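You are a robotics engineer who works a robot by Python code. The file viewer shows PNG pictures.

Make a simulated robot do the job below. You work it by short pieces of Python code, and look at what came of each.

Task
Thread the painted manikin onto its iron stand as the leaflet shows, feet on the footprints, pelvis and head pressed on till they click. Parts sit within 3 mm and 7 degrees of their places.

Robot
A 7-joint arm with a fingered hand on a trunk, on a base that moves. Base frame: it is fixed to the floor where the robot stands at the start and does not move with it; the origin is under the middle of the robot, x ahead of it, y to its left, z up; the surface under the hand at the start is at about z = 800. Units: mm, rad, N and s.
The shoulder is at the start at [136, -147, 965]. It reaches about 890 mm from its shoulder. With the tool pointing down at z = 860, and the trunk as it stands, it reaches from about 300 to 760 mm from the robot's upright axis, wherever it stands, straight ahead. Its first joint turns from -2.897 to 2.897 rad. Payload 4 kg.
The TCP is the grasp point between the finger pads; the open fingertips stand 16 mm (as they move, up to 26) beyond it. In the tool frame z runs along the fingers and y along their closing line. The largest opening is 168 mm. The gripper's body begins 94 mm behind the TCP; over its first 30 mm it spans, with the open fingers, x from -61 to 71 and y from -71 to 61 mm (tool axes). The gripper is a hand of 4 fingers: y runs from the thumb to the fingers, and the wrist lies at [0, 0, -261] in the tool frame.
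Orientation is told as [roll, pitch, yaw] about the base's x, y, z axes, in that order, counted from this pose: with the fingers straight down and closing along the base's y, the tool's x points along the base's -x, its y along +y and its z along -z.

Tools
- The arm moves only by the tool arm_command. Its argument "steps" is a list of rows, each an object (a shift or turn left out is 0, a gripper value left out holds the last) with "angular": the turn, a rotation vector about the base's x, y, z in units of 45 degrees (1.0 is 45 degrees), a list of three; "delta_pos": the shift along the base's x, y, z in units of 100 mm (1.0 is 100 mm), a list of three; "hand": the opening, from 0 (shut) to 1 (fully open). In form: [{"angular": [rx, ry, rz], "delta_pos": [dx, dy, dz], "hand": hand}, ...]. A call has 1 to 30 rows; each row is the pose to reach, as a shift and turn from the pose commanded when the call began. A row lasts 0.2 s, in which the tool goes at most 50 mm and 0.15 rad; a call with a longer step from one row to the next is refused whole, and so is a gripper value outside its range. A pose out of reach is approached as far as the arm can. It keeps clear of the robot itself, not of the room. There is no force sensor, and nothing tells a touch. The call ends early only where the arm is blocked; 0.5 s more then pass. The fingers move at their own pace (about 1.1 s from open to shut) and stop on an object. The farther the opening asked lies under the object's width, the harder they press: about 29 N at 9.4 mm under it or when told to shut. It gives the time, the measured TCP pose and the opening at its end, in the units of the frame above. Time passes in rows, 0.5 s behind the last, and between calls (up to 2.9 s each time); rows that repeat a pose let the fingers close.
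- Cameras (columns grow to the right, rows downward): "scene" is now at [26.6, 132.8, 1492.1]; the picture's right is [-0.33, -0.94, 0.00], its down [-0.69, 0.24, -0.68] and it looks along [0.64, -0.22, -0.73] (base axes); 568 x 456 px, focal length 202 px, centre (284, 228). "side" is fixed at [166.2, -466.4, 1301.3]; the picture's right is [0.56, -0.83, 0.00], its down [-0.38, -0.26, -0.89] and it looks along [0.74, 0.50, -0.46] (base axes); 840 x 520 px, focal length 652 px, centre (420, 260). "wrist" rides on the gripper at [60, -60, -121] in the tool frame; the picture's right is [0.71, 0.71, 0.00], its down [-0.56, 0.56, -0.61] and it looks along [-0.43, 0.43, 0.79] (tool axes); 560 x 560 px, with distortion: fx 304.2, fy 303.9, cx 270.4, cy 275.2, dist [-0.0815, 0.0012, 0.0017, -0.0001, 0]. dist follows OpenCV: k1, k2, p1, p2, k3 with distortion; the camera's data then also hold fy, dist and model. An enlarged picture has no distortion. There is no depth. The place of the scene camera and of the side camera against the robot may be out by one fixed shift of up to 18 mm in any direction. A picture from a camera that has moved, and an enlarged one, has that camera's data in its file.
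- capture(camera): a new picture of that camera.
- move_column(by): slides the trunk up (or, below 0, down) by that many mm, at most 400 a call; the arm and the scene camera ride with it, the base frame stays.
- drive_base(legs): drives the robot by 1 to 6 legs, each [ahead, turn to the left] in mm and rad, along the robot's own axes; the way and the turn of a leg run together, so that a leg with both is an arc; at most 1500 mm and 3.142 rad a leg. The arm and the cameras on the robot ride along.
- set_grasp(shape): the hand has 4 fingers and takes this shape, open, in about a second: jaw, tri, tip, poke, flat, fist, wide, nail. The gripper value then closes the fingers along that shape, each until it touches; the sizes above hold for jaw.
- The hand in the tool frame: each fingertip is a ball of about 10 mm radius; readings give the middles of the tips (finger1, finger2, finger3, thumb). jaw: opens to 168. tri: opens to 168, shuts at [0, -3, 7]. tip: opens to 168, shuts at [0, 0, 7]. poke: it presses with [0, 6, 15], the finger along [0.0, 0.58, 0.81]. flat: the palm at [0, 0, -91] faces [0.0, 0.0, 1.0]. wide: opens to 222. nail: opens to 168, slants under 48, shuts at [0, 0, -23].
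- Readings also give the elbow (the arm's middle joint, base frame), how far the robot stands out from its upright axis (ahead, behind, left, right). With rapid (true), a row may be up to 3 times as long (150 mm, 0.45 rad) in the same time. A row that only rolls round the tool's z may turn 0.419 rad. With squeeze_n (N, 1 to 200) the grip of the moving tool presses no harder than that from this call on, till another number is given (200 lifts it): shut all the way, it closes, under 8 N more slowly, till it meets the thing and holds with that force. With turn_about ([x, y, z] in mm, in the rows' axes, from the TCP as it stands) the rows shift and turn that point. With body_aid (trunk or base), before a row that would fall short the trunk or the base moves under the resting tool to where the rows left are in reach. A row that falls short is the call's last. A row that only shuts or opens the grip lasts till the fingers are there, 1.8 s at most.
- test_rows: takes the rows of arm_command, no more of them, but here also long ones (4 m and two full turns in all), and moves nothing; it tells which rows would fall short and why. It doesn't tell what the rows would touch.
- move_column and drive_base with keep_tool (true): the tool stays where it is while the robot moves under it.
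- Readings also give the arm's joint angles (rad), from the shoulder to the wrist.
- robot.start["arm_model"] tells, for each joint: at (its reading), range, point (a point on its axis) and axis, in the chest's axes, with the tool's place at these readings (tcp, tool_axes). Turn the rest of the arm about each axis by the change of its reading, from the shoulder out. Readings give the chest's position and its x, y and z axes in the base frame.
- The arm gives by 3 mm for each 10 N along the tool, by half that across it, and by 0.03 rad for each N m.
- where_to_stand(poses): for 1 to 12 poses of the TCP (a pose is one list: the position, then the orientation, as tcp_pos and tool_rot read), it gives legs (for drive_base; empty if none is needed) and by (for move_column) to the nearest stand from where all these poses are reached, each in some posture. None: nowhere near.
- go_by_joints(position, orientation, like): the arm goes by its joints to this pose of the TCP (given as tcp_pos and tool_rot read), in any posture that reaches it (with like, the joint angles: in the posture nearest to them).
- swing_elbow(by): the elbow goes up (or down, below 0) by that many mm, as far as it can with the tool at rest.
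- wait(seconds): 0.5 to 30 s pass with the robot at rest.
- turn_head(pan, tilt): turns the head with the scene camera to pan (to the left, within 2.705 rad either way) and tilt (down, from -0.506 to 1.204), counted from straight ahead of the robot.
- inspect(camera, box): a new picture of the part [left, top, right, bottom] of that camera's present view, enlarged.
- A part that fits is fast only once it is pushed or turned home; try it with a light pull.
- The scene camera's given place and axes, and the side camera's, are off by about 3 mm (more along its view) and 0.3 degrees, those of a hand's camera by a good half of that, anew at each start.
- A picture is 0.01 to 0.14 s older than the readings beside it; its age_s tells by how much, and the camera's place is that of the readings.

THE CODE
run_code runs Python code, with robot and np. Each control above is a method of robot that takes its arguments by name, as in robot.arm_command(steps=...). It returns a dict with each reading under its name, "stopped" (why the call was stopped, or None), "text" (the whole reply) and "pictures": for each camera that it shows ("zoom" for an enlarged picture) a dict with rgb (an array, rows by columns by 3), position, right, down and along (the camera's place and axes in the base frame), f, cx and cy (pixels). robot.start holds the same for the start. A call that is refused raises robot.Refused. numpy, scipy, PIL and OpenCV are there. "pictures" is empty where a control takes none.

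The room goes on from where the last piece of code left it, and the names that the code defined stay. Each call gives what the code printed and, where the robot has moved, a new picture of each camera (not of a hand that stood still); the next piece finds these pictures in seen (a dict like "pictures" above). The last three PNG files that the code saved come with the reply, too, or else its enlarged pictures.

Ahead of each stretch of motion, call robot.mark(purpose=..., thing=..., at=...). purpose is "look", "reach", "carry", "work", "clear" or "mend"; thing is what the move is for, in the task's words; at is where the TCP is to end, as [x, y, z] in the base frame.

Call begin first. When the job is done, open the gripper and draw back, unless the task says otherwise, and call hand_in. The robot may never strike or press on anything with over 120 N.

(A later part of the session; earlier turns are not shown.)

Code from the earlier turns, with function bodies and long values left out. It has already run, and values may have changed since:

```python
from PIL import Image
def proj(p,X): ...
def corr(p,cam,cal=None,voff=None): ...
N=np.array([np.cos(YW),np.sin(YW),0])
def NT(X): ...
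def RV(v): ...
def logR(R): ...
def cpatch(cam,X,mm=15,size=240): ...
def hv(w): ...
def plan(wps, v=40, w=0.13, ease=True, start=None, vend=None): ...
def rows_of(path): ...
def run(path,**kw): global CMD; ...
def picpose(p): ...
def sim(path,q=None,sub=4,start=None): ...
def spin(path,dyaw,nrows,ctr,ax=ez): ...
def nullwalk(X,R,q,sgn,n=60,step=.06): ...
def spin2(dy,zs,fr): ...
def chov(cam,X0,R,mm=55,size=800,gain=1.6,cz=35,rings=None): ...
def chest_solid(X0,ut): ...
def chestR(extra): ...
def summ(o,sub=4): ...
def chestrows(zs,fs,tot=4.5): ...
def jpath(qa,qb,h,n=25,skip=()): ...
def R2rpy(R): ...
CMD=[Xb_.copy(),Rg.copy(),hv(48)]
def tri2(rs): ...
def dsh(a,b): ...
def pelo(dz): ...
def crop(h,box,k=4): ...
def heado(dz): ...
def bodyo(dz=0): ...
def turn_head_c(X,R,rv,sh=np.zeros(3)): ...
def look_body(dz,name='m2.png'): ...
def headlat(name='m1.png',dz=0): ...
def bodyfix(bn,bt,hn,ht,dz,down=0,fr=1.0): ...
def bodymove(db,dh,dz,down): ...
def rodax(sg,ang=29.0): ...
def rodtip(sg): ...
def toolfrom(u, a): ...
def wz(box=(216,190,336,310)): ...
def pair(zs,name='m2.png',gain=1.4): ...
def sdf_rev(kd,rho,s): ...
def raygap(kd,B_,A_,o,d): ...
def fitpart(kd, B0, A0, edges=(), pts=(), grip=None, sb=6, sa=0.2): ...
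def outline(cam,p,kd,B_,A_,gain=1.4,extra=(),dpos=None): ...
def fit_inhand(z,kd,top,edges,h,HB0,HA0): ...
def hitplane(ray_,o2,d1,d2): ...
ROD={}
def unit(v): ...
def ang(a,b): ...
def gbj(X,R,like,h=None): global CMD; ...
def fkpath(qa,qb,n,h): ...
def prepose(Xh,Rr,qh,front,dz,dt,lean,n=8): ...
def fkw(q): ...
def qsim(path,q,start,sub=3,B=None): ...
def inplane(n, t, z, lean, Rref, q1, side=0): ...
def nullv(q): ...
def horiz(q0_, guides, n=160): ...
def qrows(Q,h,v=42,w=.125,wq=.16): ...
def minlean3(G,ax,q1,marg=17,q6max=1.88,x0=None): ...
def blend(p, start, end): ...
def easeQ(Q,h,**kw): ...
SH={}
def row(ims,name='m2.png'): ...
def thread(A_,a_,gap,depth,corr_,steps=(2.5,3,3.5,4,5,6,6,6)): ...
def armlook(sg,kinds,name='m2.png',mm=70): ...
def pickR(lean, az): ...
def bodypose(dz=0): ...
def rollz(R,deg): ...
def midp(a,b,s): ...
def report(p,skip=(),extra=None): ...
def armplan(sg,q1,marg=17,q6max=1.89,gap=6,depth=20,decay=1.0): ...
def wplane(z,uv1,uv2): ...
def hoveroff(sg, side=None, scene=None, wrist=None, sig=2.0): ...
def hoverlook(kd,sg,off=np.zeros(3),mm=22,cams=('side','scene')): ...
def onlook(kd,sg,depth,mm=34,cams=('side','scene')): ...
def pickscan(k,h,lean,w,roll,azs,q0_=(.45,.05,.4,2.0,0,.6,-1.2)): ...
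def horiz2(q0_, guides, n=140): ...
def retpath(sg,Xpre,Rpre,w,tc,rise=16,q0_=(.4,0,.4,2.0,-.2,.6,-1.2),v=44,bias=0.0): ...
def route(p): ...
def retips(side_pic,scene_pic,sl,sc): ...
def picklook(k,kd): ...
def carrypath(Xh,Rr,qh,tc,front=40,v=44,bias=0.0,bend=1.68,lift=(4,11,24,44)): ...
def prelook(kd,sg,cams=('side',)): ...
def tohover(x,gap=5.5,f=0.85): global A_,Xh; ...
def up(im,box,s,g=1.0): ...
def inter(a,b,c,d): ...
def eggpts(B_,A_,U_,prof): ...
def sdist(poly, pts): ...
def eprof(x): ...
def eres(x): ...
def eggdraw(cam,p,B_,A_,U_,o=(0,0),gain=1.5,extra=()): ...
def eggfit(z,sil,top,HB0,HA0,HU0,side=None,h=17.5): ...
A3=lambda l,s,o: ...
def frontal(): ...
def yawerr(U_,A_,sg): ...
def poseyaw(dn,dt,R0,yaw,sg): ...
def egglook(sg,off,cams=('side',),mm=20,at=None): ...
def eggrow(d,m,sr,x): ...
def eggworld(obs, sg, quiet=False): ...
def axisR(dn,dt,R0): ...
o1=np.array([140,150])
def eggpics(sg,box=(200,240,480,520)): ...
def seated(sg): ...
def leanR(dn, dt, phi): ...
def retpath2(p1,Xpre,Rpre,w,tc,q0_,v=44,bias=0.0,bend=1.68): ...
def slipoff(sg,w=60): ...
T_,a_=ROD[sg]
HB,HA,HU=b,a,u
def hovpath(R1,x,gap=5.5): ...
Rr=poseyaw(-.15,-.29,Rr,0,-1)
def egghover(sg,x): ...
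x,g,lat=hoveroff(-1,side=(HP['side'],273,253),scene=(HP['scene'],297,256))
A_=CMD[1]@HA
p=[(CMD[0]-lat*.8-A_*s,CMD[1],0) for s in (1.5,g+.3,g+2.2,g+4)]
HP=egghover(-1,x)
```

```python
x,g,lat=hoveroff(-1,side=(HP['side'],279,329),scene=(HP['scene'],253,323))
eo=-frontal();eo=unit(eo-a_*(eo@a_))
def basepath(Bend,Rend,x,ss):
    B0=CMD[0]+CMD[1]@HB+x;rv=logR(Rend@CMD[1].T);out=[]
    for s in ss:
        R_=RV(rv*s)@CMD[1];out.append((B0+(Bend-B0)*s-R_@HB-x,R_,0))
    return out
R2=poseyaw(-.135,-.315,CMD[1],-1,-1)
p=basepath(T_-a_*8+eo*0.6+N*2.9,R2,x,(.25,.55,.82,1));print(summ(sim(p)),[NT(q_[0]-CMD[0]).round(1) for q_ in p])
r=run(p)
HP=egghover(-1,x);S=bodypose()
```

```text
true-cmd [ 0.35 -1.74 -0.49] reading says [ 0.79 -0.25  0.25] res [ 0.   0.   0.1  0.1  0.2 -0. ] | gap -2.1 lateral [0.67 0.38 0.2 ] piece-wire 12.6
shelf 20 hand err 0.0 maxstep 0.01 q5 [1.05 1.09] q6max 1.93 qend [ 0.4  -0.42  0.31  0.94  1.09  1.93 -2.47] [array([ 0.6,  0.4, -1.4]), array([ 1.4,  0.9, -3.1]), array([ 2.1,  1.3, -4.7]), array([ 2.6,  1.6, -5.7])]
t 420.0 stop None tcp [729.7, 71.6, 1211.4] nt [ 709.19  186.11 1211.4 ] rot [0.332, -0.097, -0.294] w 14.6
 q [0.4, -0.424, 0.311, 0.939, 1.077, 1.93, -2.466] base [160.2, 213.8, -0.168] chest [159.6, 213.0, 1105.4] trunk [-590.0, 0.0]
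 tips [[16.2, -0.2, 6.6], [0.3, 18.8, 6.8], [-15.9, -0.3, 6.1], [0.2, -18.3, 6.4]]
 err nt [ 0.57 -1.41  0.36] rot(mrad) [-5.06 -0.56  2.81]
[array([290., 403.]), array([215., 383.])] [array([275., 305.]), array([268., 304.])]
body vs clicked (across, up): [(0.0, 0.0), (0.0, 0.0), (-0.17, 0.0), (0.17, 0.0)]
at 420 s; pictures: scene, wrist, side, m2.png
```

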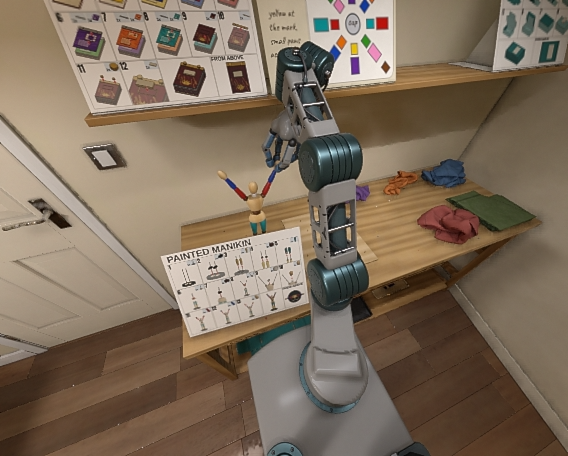

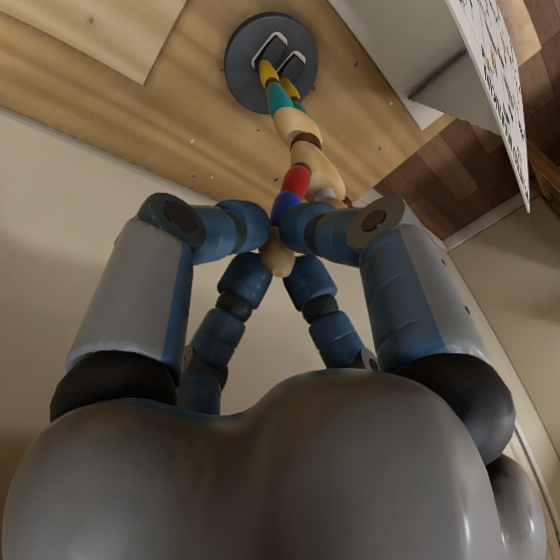

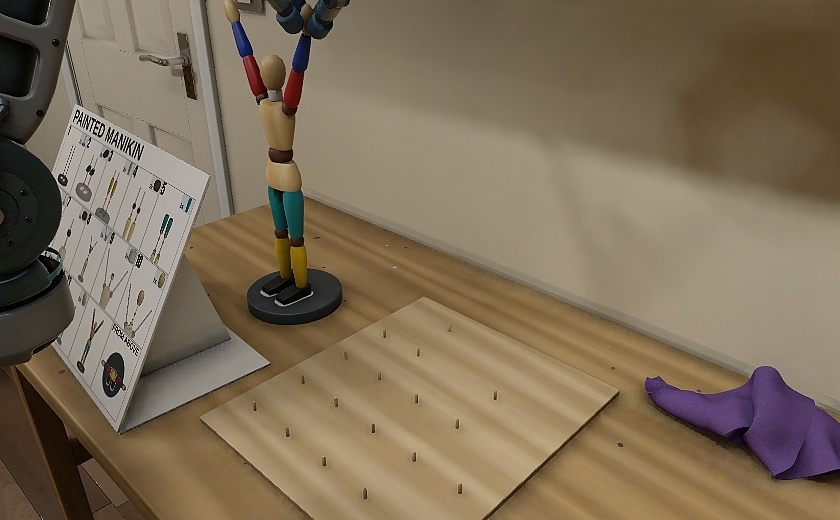

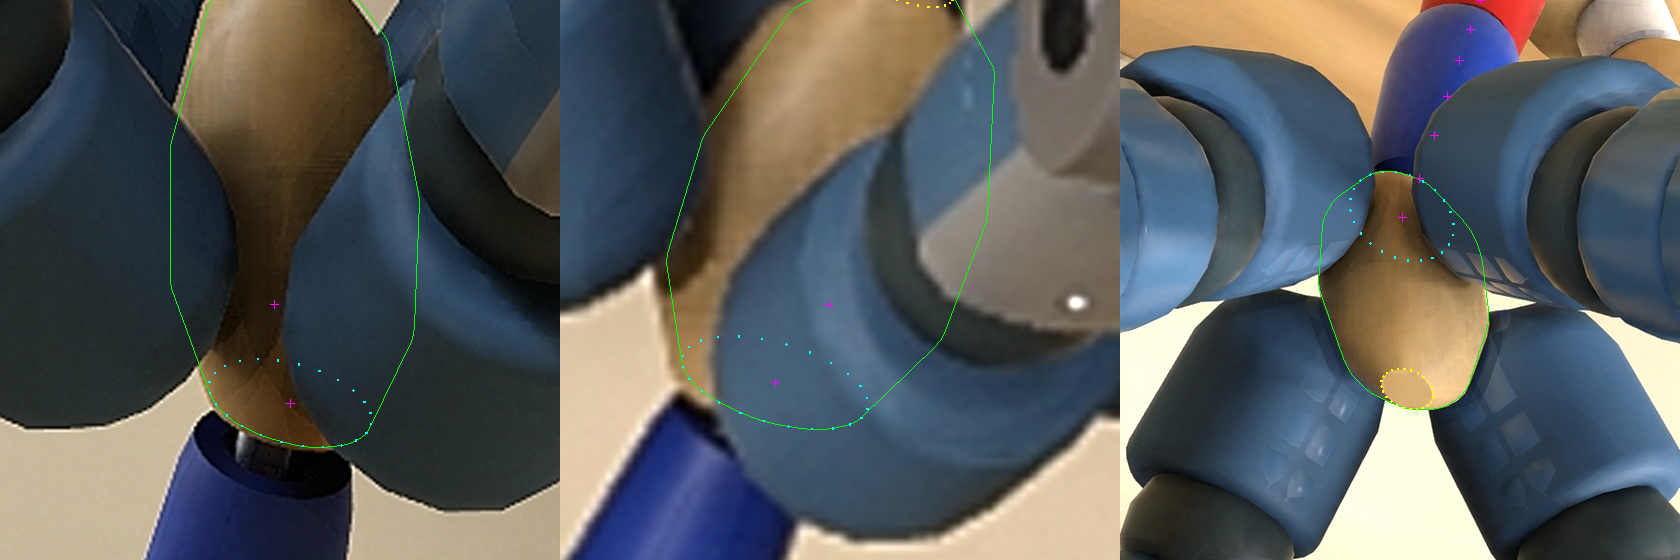

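```python
B0=CMD[0]+CMD[1]@HB+x
R3=poseyaw(-.125,-.325,CMD[1],-2,-1)
p=basepath(B0-a_*3.7+N*2.6,R3,x,(.35,.72,1));print(summ(sim(p)),[NT(q_[0]-CMD[0]).round(1) for q_ in p])
r=run(p)
HP=egghover(-1,x);S=bodypose()
zs=robot.inspect(camera='side',box=[200,0,360,130])['pictures']['zoom'];Image.fromarray(np.clip(zs['rgb']*1.4,0,255).astype(np.uint8)).save('m3.png')
```

```text
shelf 21 hand err 0.0 maxstep 0.01 q5 [1.08 1.09] q6max 1.95 qend [ 0.4  -0.42  0.33  0.92  1.09  1.95 -2.46] [array([ 1. ,  0.5, -1.2]), array([ 2.1,  1.1, -2.4]), array([ 3. ,  1.5, -3.3])]
t 420.9 stop None tcp [730.7, 72.0, 1208.7] nt [ 710.12  186.66 1208.7 ] rot [0.342, -0.081, -0.304] w 14.6
 q [0.4, -0.419, 0.328, 0.927, 1.086, 1.943, -2.466] base [160.2, 213.8, -0.168] chest [159.2, 212.9, 1105.5] trunk [-590.0, 0.0]
 tips [[16.2, -0.2, 6.6], [0.3, 18.8, 6.8], [-15.9, -0.3, 6.1], [0.2, -18.3, 6.4]]
 err nt [-1.48 -2.33  1.  ] rot(mrad) [-5.19 -0.77  5.51]
[array([309., 444.]), array([183., 408.])] [array([275., 305.]), array([268., 304.])]
body vs clicked (across, up): [(0.0, 0.0), (0.0, 0.0), (-0.17, 0.0), (0.17, 0.17)]
at 421 s; pictures: scene, wrist, side, m2.png, m3.png
```

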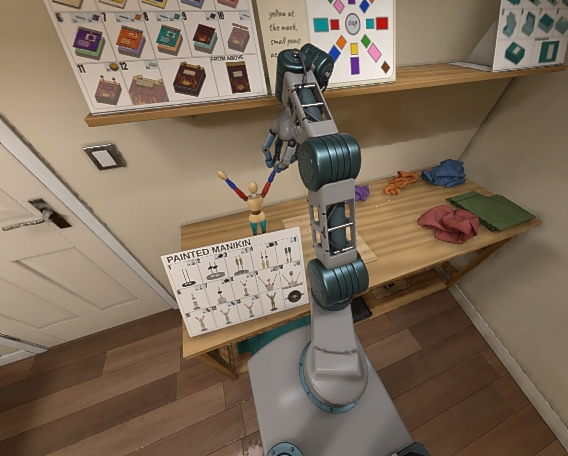

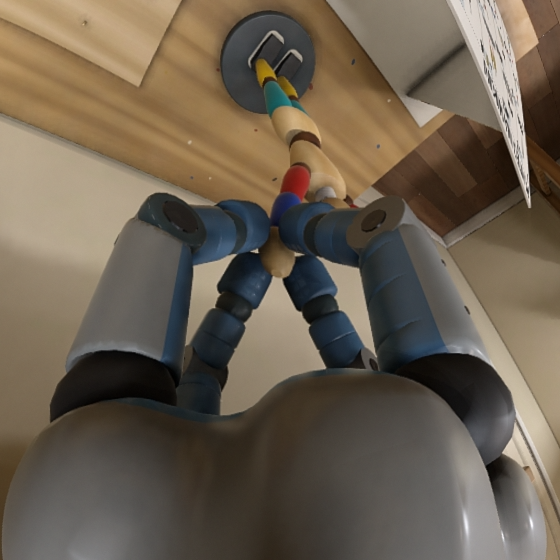

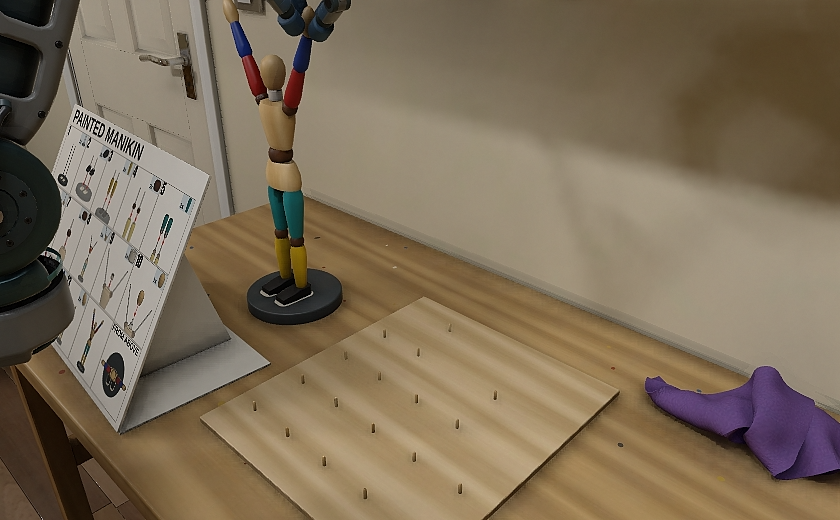

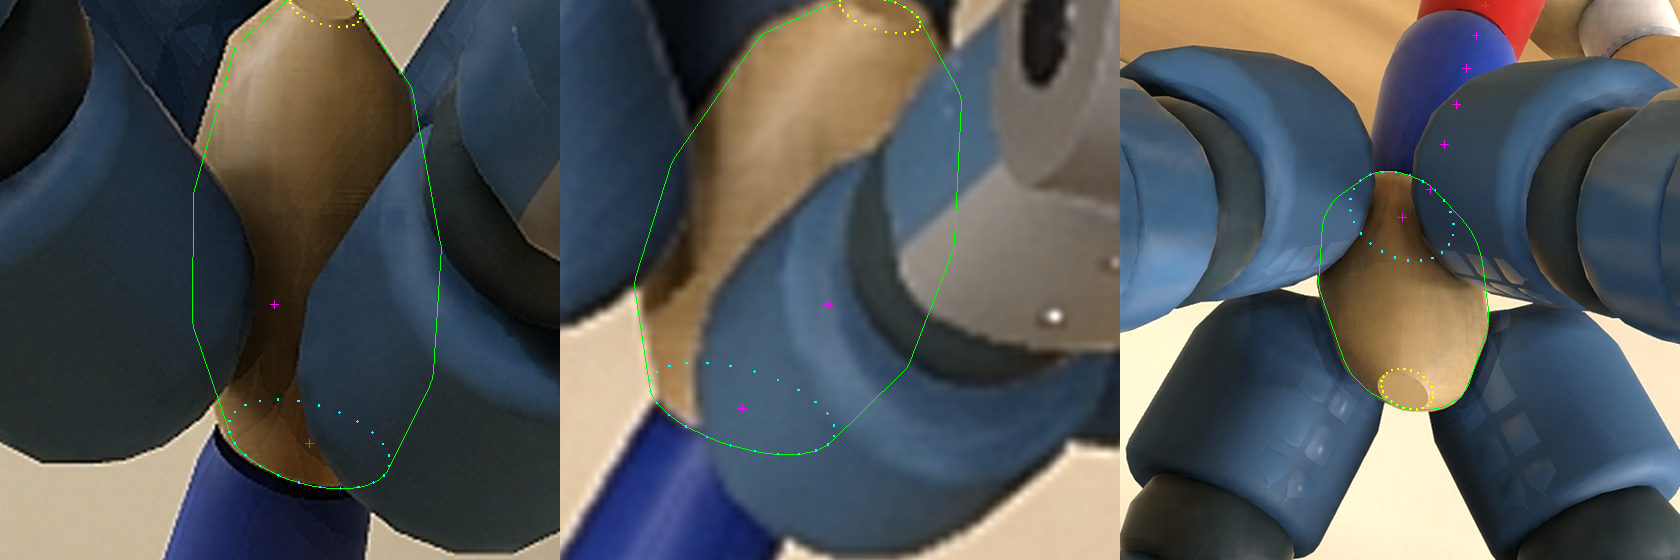

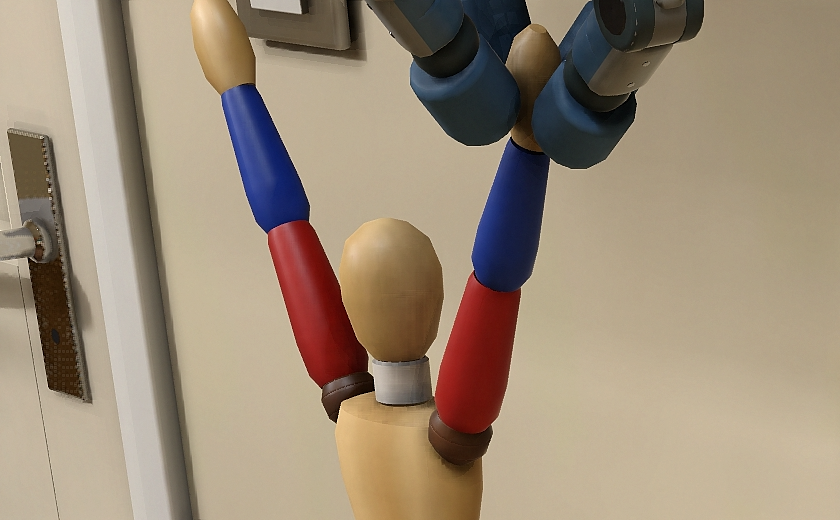

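```python
robot.mark(purpose='clear',thing='wooden hand',at=[float(x_) for x_ in CMD[0]])
r=run([(CMD[0],CMD[1],hv(34))],squeeze_n=8)
S=bodypose()
for sg_ in (1,-1):
    dn_=-sg_*3.3;SH[sg_]=SH[sg_]+N*dn_*.36;Tn=ROD[sg_][0]+N*dn_;ROD[sg_]=(Tn,unit(Tn-SH[sg_]))
T_,a_=ROD[-1]
def seated(sg):
    T_,a_=ROD[sg];f=frontal();return T_-a_*12.2,a_,unit(f-a_*(f@a_))
Bs,As,Us=seated(-1)
HP={c:cpatch(c,T_+a_*3,22,560) for c in ('side','scene')};HP['in']=wz()
row([eggdraw('side',HP['side'],Bs,As,Us),eggdraw('scene',HP['scene'],Bs,As,Us),eggdraw('wrist',HP['in'],Bs,As,Us)])
a=up(HP['in']['rgb'].astype(float),(140,150,420,430),3,1.9);b=up(HP['side']['rgb'].astype(float),(0,0,560,560),1.5,1.8)
Image.fromarray(np.hstack([np.array(a),np.array(b)])).save('m1.png')
```

```text
t 422.0 stop None tcp [731.9, 73.7, 1209.5] nt [ 711.03  188.53 1209.5 ] rot [0.343, -0.08, -0.311] w 34.8
 q [0.396, -0.419, 0.328, 0.929, 1.091, 1.941, -2.459] base [160.2, 213.8, -0.168] chest [159.4, 213.1, 1105.4] trunk [-590.0, 0.0]
 tips [[26.7, 0.5, 6.8], [-0.2, 26.8, 6.3], [-25.8, -0.1, 6.8], [0.1, -26.6, 7.5]]
 err nt [-0.57 -0.46  1.8 ] rot(mrad) [-4.06  0.09 -1.41]
body vs clicked (across, up): [(0.0, 0.0), (0.0, 0.0), (0.0, 0.0), (0.33, 0.0)]
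at 422 s; pictures: scene, wrist, side, m2.png, m1.png
```

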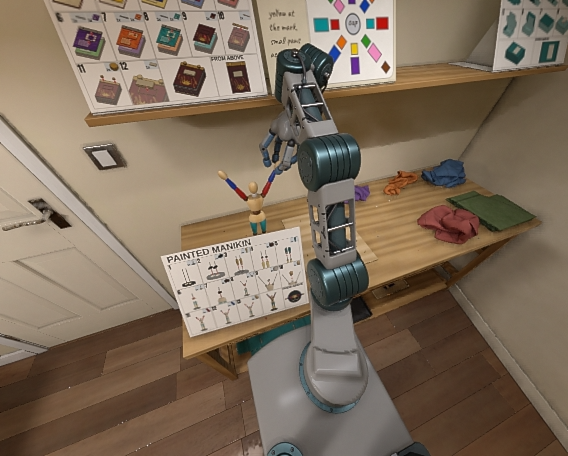

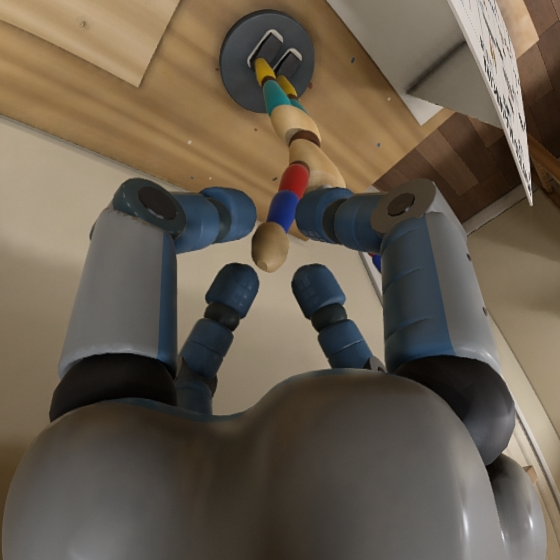

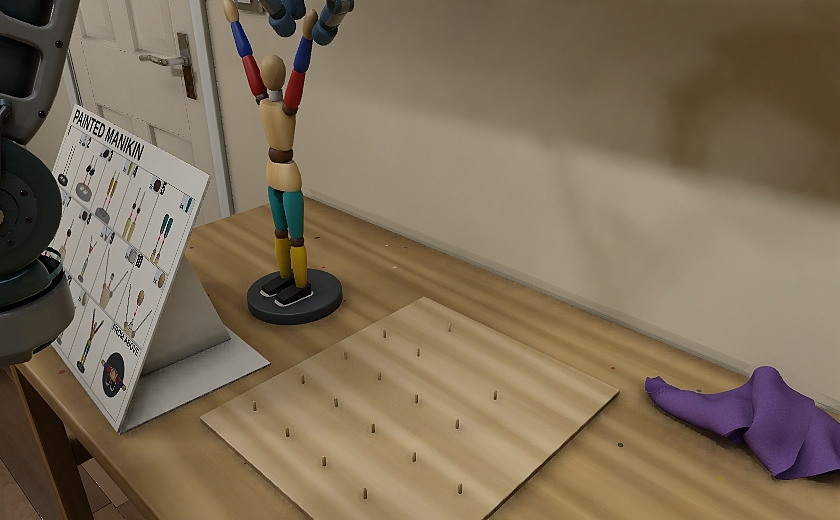

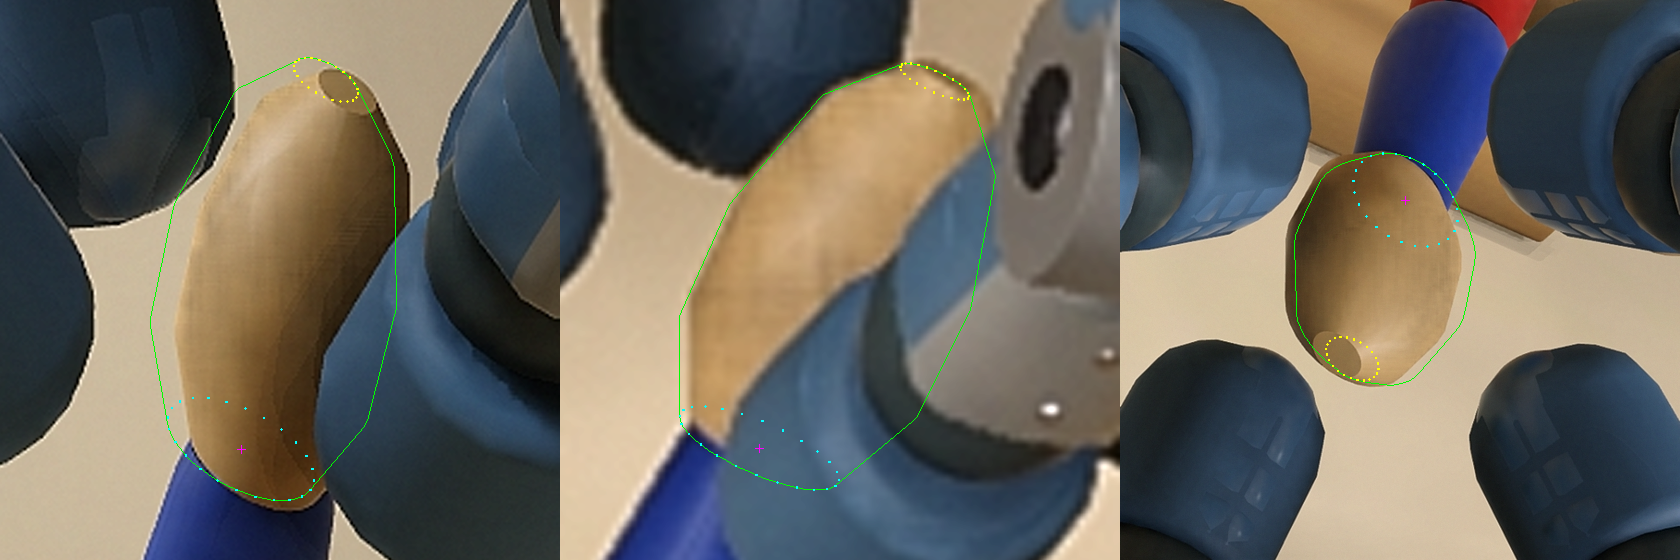

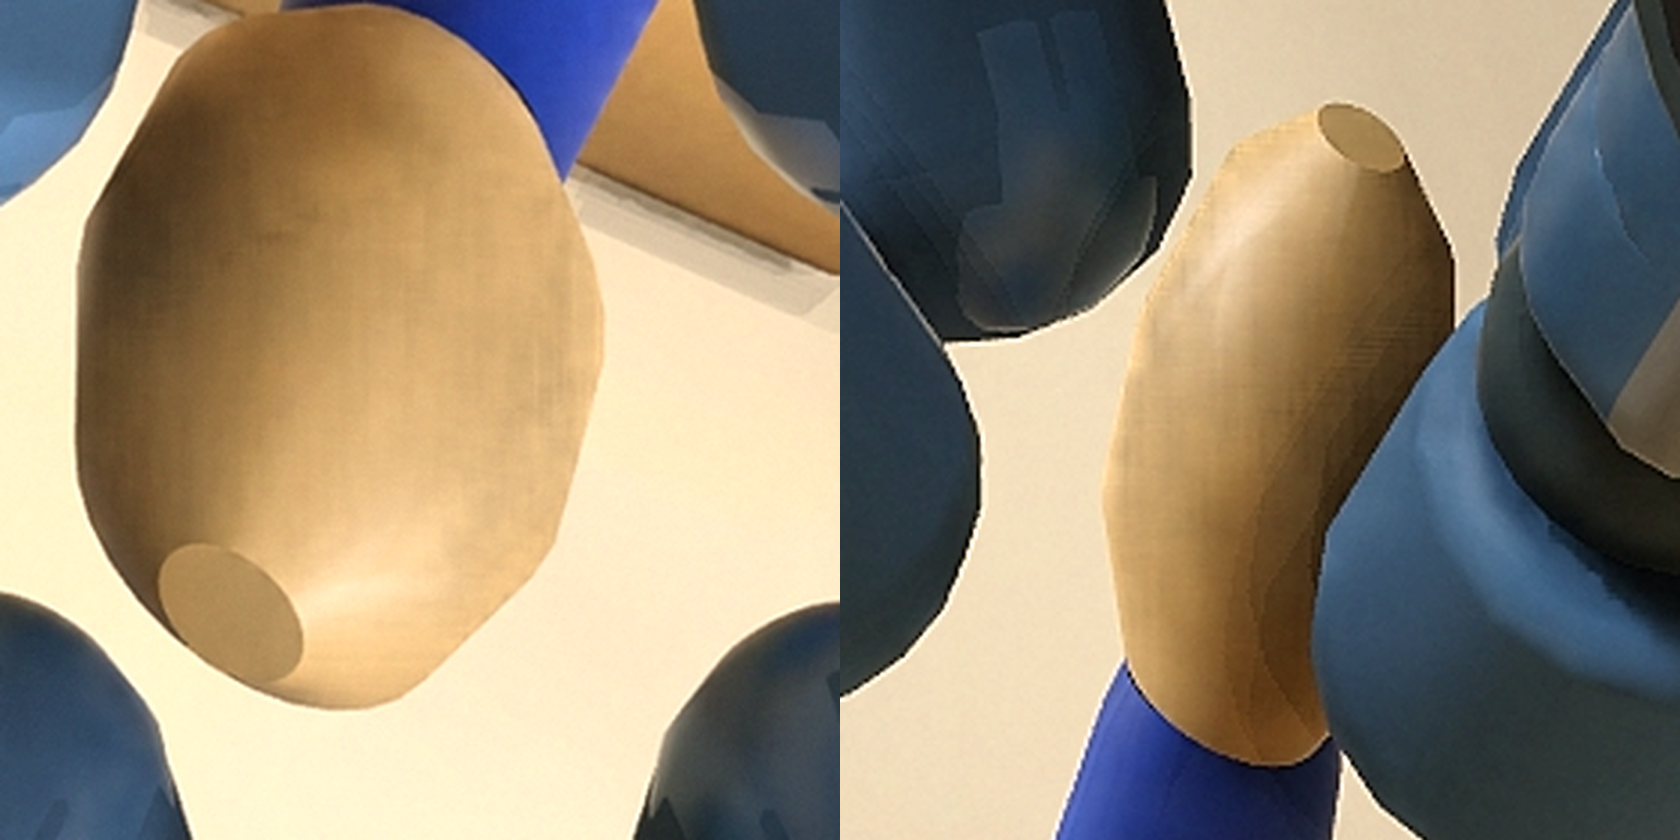

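```python
o2=np.array([-560,0])
obs=[dict(cam='wrist',p=HP['in'],sil=A3([(180,58),(240,18),(340,4),(420,18),(490,68),(545,145),(590,245),(605,330),(590,410),(556,540),(530,578),(465,640),(405,697),(350,710),(280,697),(190,648),(130,585),(88,510),(76,440),(77,350),(79,260),(92,210),(135,132)],3,o1),top=A3([(158,585),(168,555),(200,544),(245,553),(285,590),(304,635),(297,668),(265,681),(215,665),(175,630)],3,o1)),
 dict(cam='side',p=HP['side'],sil=A3([(1315,110),(1275,124),(1235,147),(1190,215),(1147,295),(1125,390),(1104,490),(1112,570),(1128,665),(1165,718),(1220,755),(1275,765),(1320,748),(1405,150),(1432,205),(1453,260),(1455,320)],1.5,o2),top=A3([(1317,115),(1335,102),(1370,110),(1398,135),(1405,158),(1388,171),(1355,164),(1327,141)],1.5,o2))]
Be,Ae,Ue,sh=eggworld(obs,-1)
BeR,AeR=Be+sh[1],Ae
```

```text
cost 34.5 n 70 tilt 1.7 (outward 1.6, backward -0.8) yaw -10.6 base off (out,back,up) [ 1.9 -0.4  1.6] sd [0.2 0.4 0.7] shifts [array([0.4, 0.7, 0.6]), array([-0.6, -1.3, -0.4])]
at 422 s; pictures: m2.png
```

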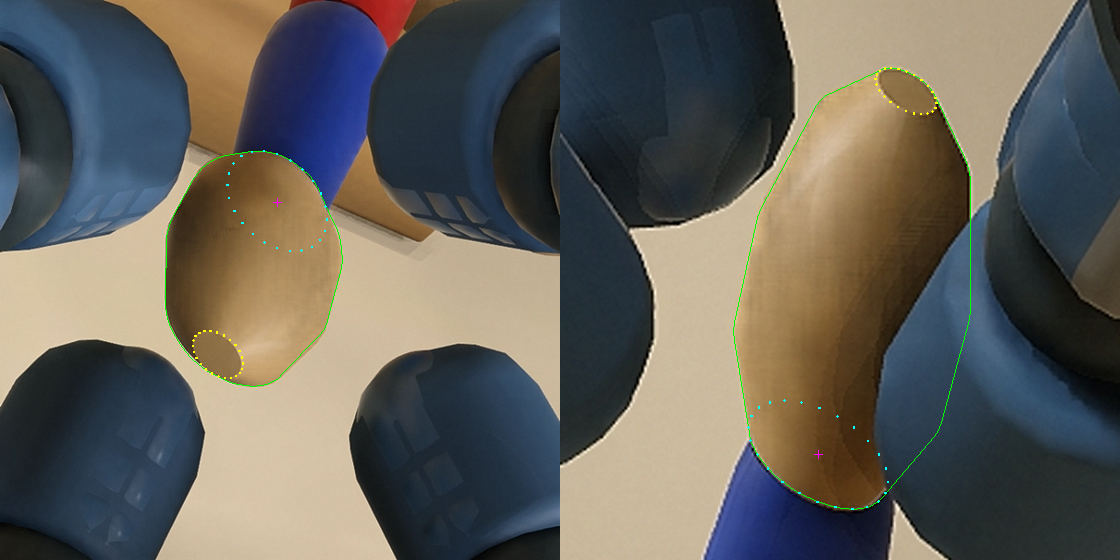

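```python
Xp,Rp=picpose(HP['in']);eo=-Us
gc=np.array([.2,.3,8]);G=Be+sh[0]+Ae*14-eo*0.5
R1=RV(a_*np.radians(-8.5))@CMD[1];X1=G-R1@gc-(Xp-CMD[0])
print(NT(X1-CMD[0]).round(1),NT(-R1[:,2]).round(3))
p=plan([(X1,R1,hv(30))],w=.08);print(len(p),summ(sim(p)))
R2=RV(a_*np.radians(11))@R1;print(summ(sim(p+[(X1+R1@gc-R2@gc,R2,0)])))
robot.mark(purpose='mend',thing='wooden hand',at=[float(x_) for x_ in X1])
r=run(p)
z0=wz();X,R=picpose(z0);print('centre off egg axis',NT(X+R@gc-(Be+sh[0]+Ae*14)).round(1))
row([eggdraw('wrist',z0,Be+sh[0],Ae,Ue,extra=[X+R@gc]),eggdraw('side',cpatch('side',T_+a_*3,22,560),Be+sh[1],Ae,Ue)])
```

```text
[-0.2 -3.  -2.2] [-0.1  -0.31  0.94]
4 shelf 21 hand err 0.0 maxstep 0.07 q5 [1.02 1.09] q6max 1.95 qend [ 0.37 -0.38  0.33  0.93  1.02  1.95 -2.27]
shelf 21 hand err 0.2 maxstep 0.27 q5 [1.02 1.12] q6max 1.95 qend [ 0.41 -0.43  0.34  0.93  1.12  1.94 -2.54]
t 423.2 stop None tcp [732.3, 70.4, 1205.4] nt [ 711.95  185.33 1205.4 ] rot [0.336, -0.015, -0.445] w 29.9
 q [0.375, -0.38, 0.332, 0.934, 1.037, 1.944, -2.285] base [160.2, 213.8, -0.168] chest [159.4, 213.0, 1105.4] trunk [-590.0, 0.0]
 tips [[24.3, -0.2, 7.0], [-0.2, 23.6, 7.0], [-23.7, -0.1, 6.3], [0.3, -24.1, 7.8]]
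 err nt [ 0.59 -0.65 -0.11] rot(mrad) [-0.12 -3.04 -3.97]
centre off egg axis [ 0.3  0.4 -0.2]
at 423 s; pictures: scene, wrist, side, m2.png
```

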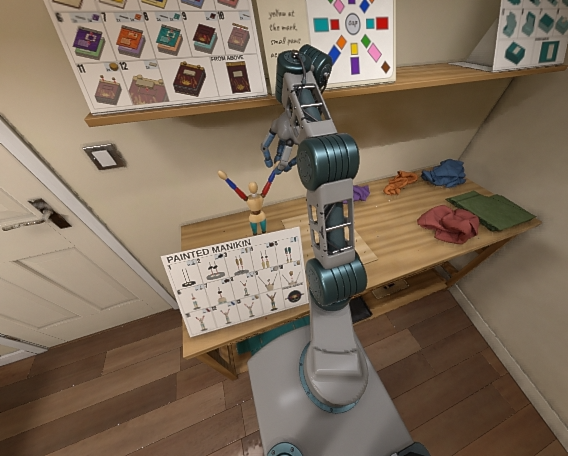

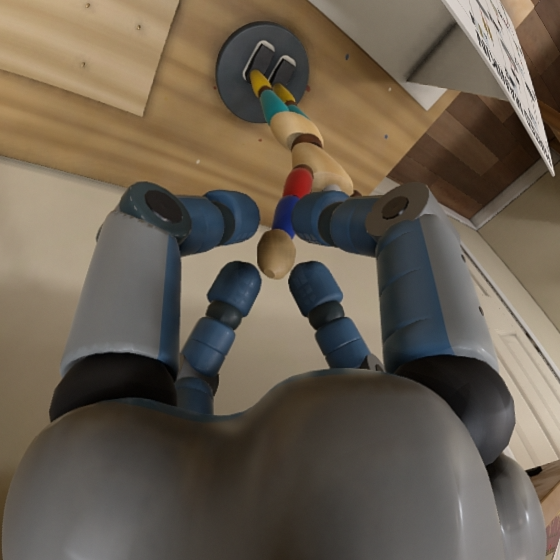

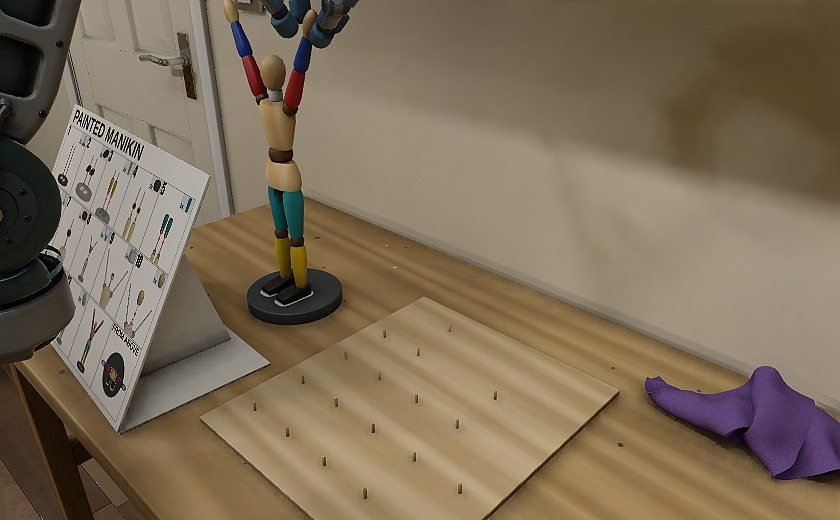

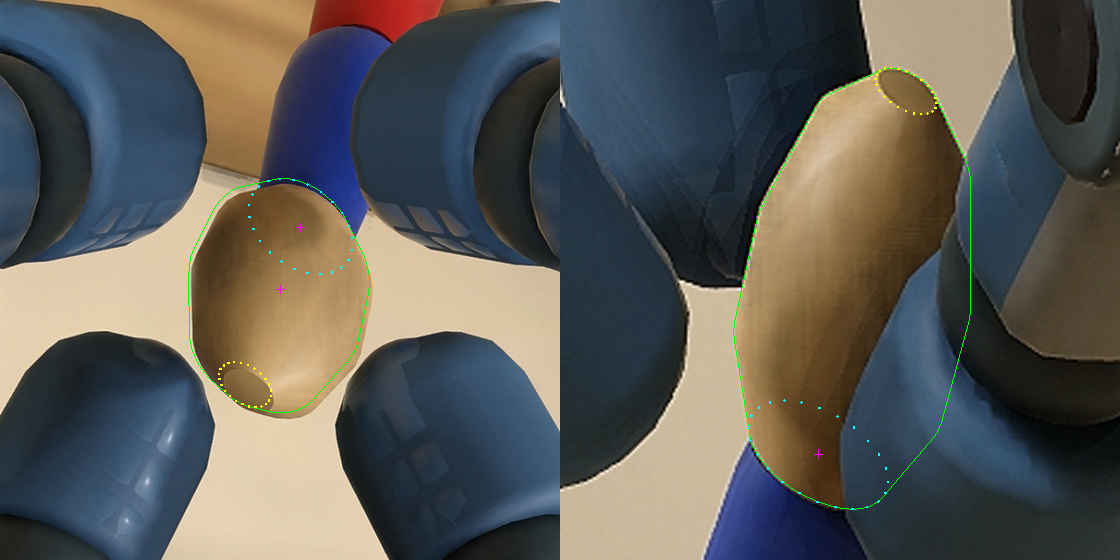

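```python
r=run([(CMD[0],CMD[1],0)],squeeze_n=1.5)
P0=CMD[0]+CMD[1]@gc;R0_=CMD[1].copy();p=[]
for s in (.2,.45,.7,.9,1):
    R_=RV(a_*np.radians(11)*s)@R0_;p.append((P0-R_@gc,R_,0))
r=run(p)
S=bodypose()
HP={'side':cpatch('side',T_+a_*3,22,560),'in':wz()}
a=up(HP['in']['rgb'].astype(float),(140,150,420,430),3,1.9);b=up(HP['side']['rgb'].astype(float),(0,0,560,560),1.5,1.8)
Image.fromarray(np.hstack([np.array(a),np.array(b)])).save('m1.png')
Bs,As,Us=seated(-1);row([eggdraw('wrist',HP['in'],Be+sh[0],Ae,unit(Us-Ae*(Us@Ae))),eggdraw('side',HP['side'],Be+sh[1],Ae,unit(Us-Ae*(Us@Ae)))])
```

```text
t 424.4 stop None tcp [732.3, 70.6, 1205.5] nt [ 711.92  185.53 1205.5 ] rot [0.336, -0.015, -0.445] w 15.0
 q [0.377, -0.38, 0.332, 0.934, 1.037, 1.944, -2.285] base [160.2, 213.8, -0.168] chest [159.5, 213.1, 1105.4] trunk [-590.0, 0.0]
 tips [[16.6, -0.3, 6.8], [-0.1, 19.9, 6.8], [-16.3, -0.8, 6.8], [-0.1, -16.6, 6.9]]
 err nt [ 0.56 -0.45 -0.01] rot(mrad) [-0.12 -3.04 -3.97]
t 425.7 stop None tcp [731.1, 71.6, 1204.5] nt [ 710.57  186.33 1204.5 ] rot [0.347, -0.095, -0.268] w 14.0
 q [0.415, -0.433, 0.333, 0.932, 1.124, 1.944, -2.545] base [160.2, 213.8, -0.168] chest [159.3, 213.1, 1105.4] trunk [-590.0, 0.0]
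 tips [[16.6, -0.3, 6.8], [-0.1, 19.9, 6.8], [-16.3, -0.8, 6.8], [-0.1, -16.6, 6.9]]
 err nt [-0.61  0.45 -0.95] rot(mrad) [-1.29  4.71  3.19]
body vs clicked (across, up): [(0.0, 0.0), (0.0, 0.0), (-0.17, 0.0), (0.33, 0.0)]
at 426 s; pictures: scene, wrist, side, m1.png, m2.png
```

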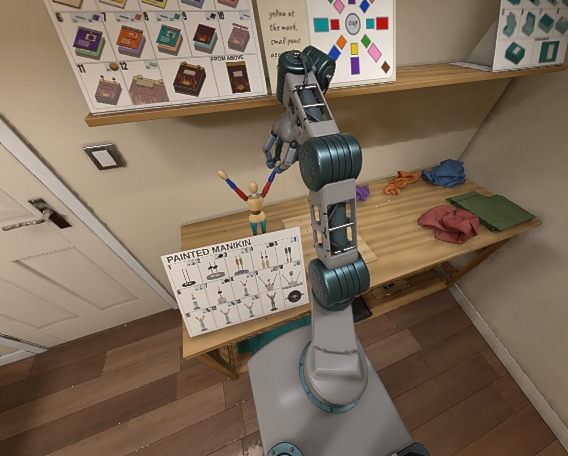

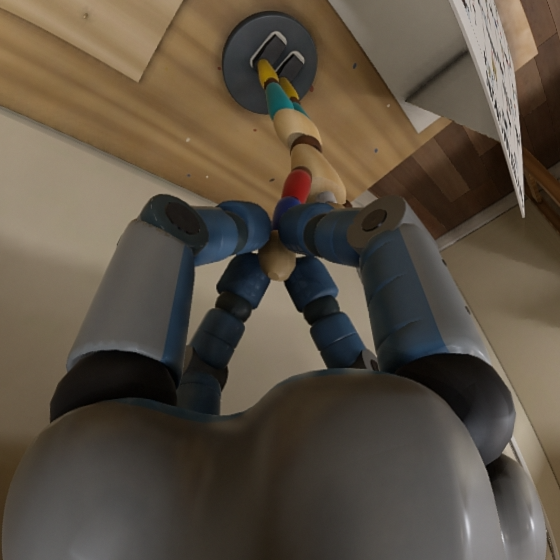

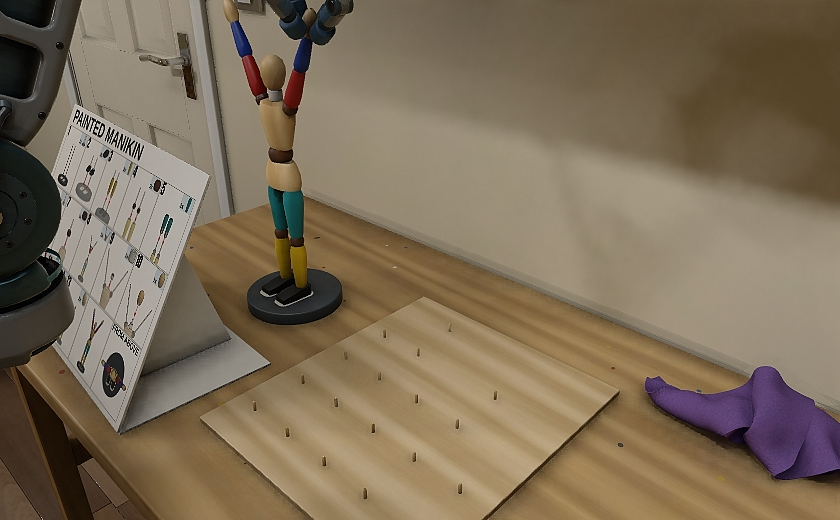

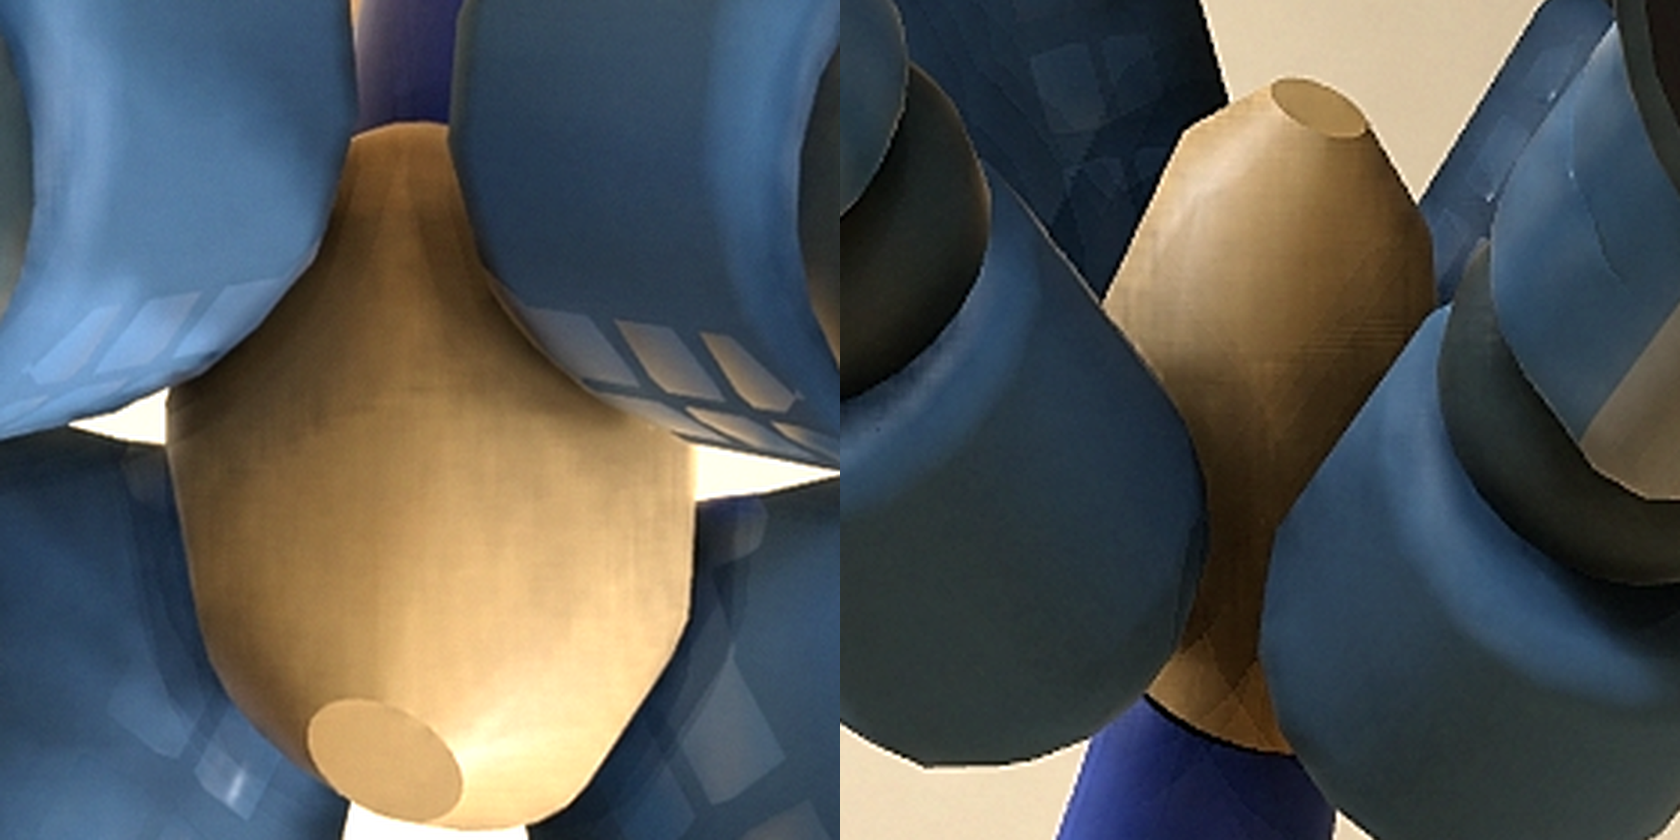

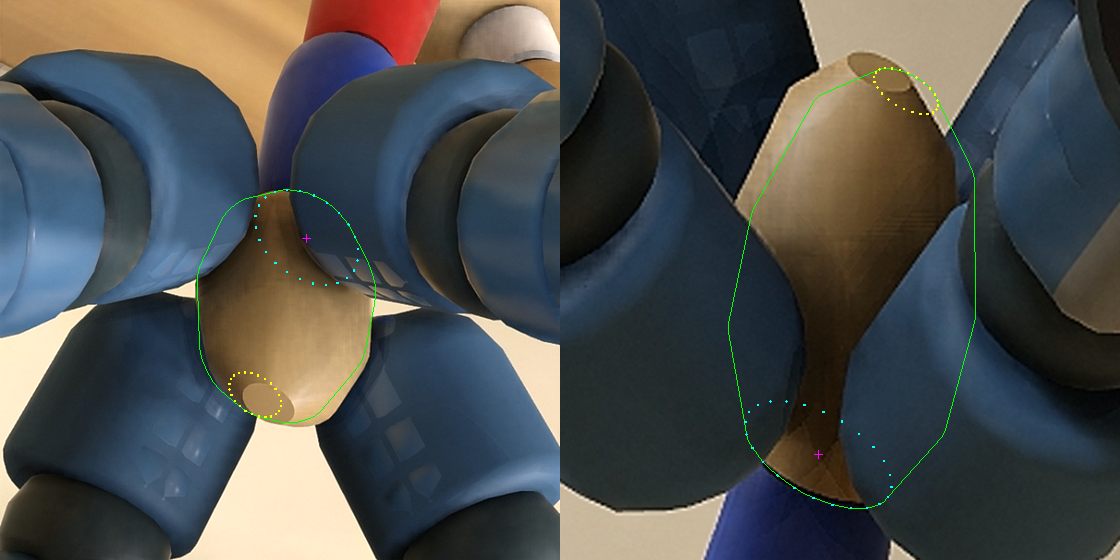

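```python
obs=[dict(cam='wrist',p=HP['in'],sil=A3([(352,138),(380,127),(415,121),(445,125),(695,460),(694,540),(690,615),(660,678),(610,750),(568,806),(520,825),(450,828),(400,820),(345,798),(290,765),(240,712),(213,660),(195,580),(178,490),(166,410)],3,o1),top=A3([(308,738),(320,710),(355,698),(400,708),(440,738),(463,778),(455,808),(420,821),(370,810),(325,778)],3,o1)),
 dict(cam='side',p=HP['side'],sil=A3([(1268,86),(1225,108),(1184,131),(1145,213),(1105,298),(1372,128),(1400,175),(1428,228),(1436,290),(1150,697),(1200,728),(1250,746),(1285,751)],1.5,o2),top=A3([(1271,90),(1290,78),(1325,85),(1355,104),(1367,125),(1350,137),(1315,132),(1283,112)],1.5,o2))]
Be,Ae,Ue,sh=eggworld(obs,-1)
```

```text
cost 19.3 n 63 tilt 3.5 (outward -2.6, backward -2.2) yaw 4.2 base off (out,back,up) [ 2.1 -0.2  1.7] sd [0.3 0.4 0.8] shifts [array([ 0.5, -0. ,  0.4]), array([-0.6, -0.6, -0.3])]
at 426 s; pictures: m2.png
```

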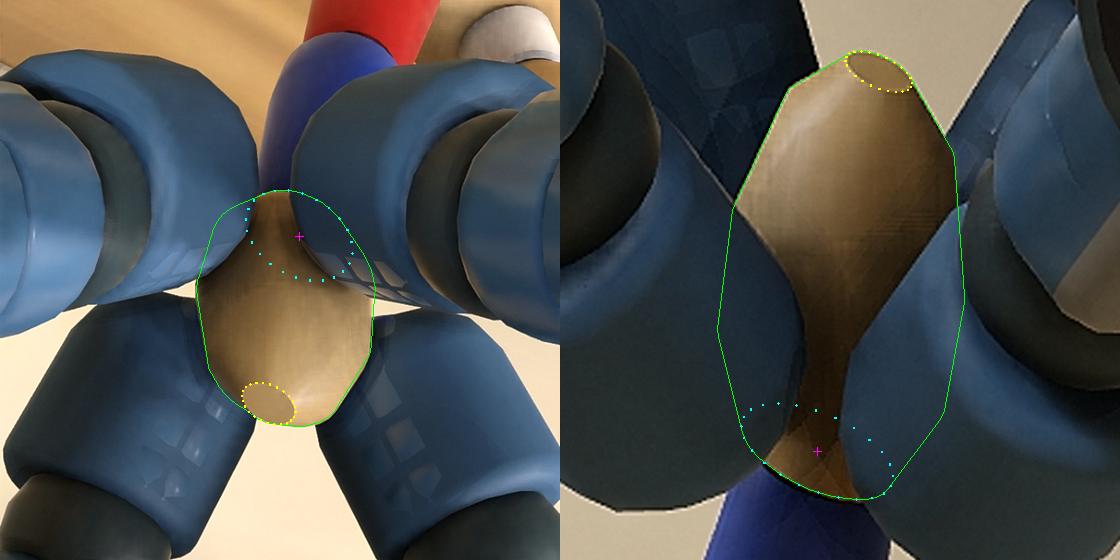

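```python
robot.mark(purpose='clear',thing='wooden hand',at=[float(x_) for x_ in CMD[0]])
r=run([(CMD[0],CMD[1],hv(34))],squeeze_n=8)
S=bodypose()
HP={'side':cpatch('side',T_+a_*3,22,560),'in':wz()}
a=up(HP['in']['rgb'].astype(float),(140,150,420,430),3,1.9);b=up(HP['side']['rgb'].astype(float),(0,0,560,560),1.5,1.8)
Image.fromarray(np.hstack([np.array(a),np.array(b)])).save('m1.png')
```

```text
t 426.9 stop None tcp [731.2, 71.6, 1204.4] nt [ 710.67  186.34 1204.4 ] rot [0.347, -0.095, -0.27] w 34.7
 q [0.415, -0.431, 0.333, 0.932, 1.122, 1.944, -2.543] base [160.2, 213.8, -0.168] chest [159.4, 213.1, 1105.4] trunk [-590.0, 0.0]
 tips [[26.4, 0.2, 7.3], [0.4, 26.9, 6.2], [-25.8, 0.3, 6.8], [-0.2, -26.2, 6.5]]
 err nt [-0.51  0.47 -1.05] rot(mrad) [-1.28  4.71  1.19]
body vs clicked (across, up): [(0.0, 0.0), (0.0, 0.0), (-0.17, 0.0), (0.33, 0.0)]
at 427 s; pictures: scene, wrist, side, m1.png
```

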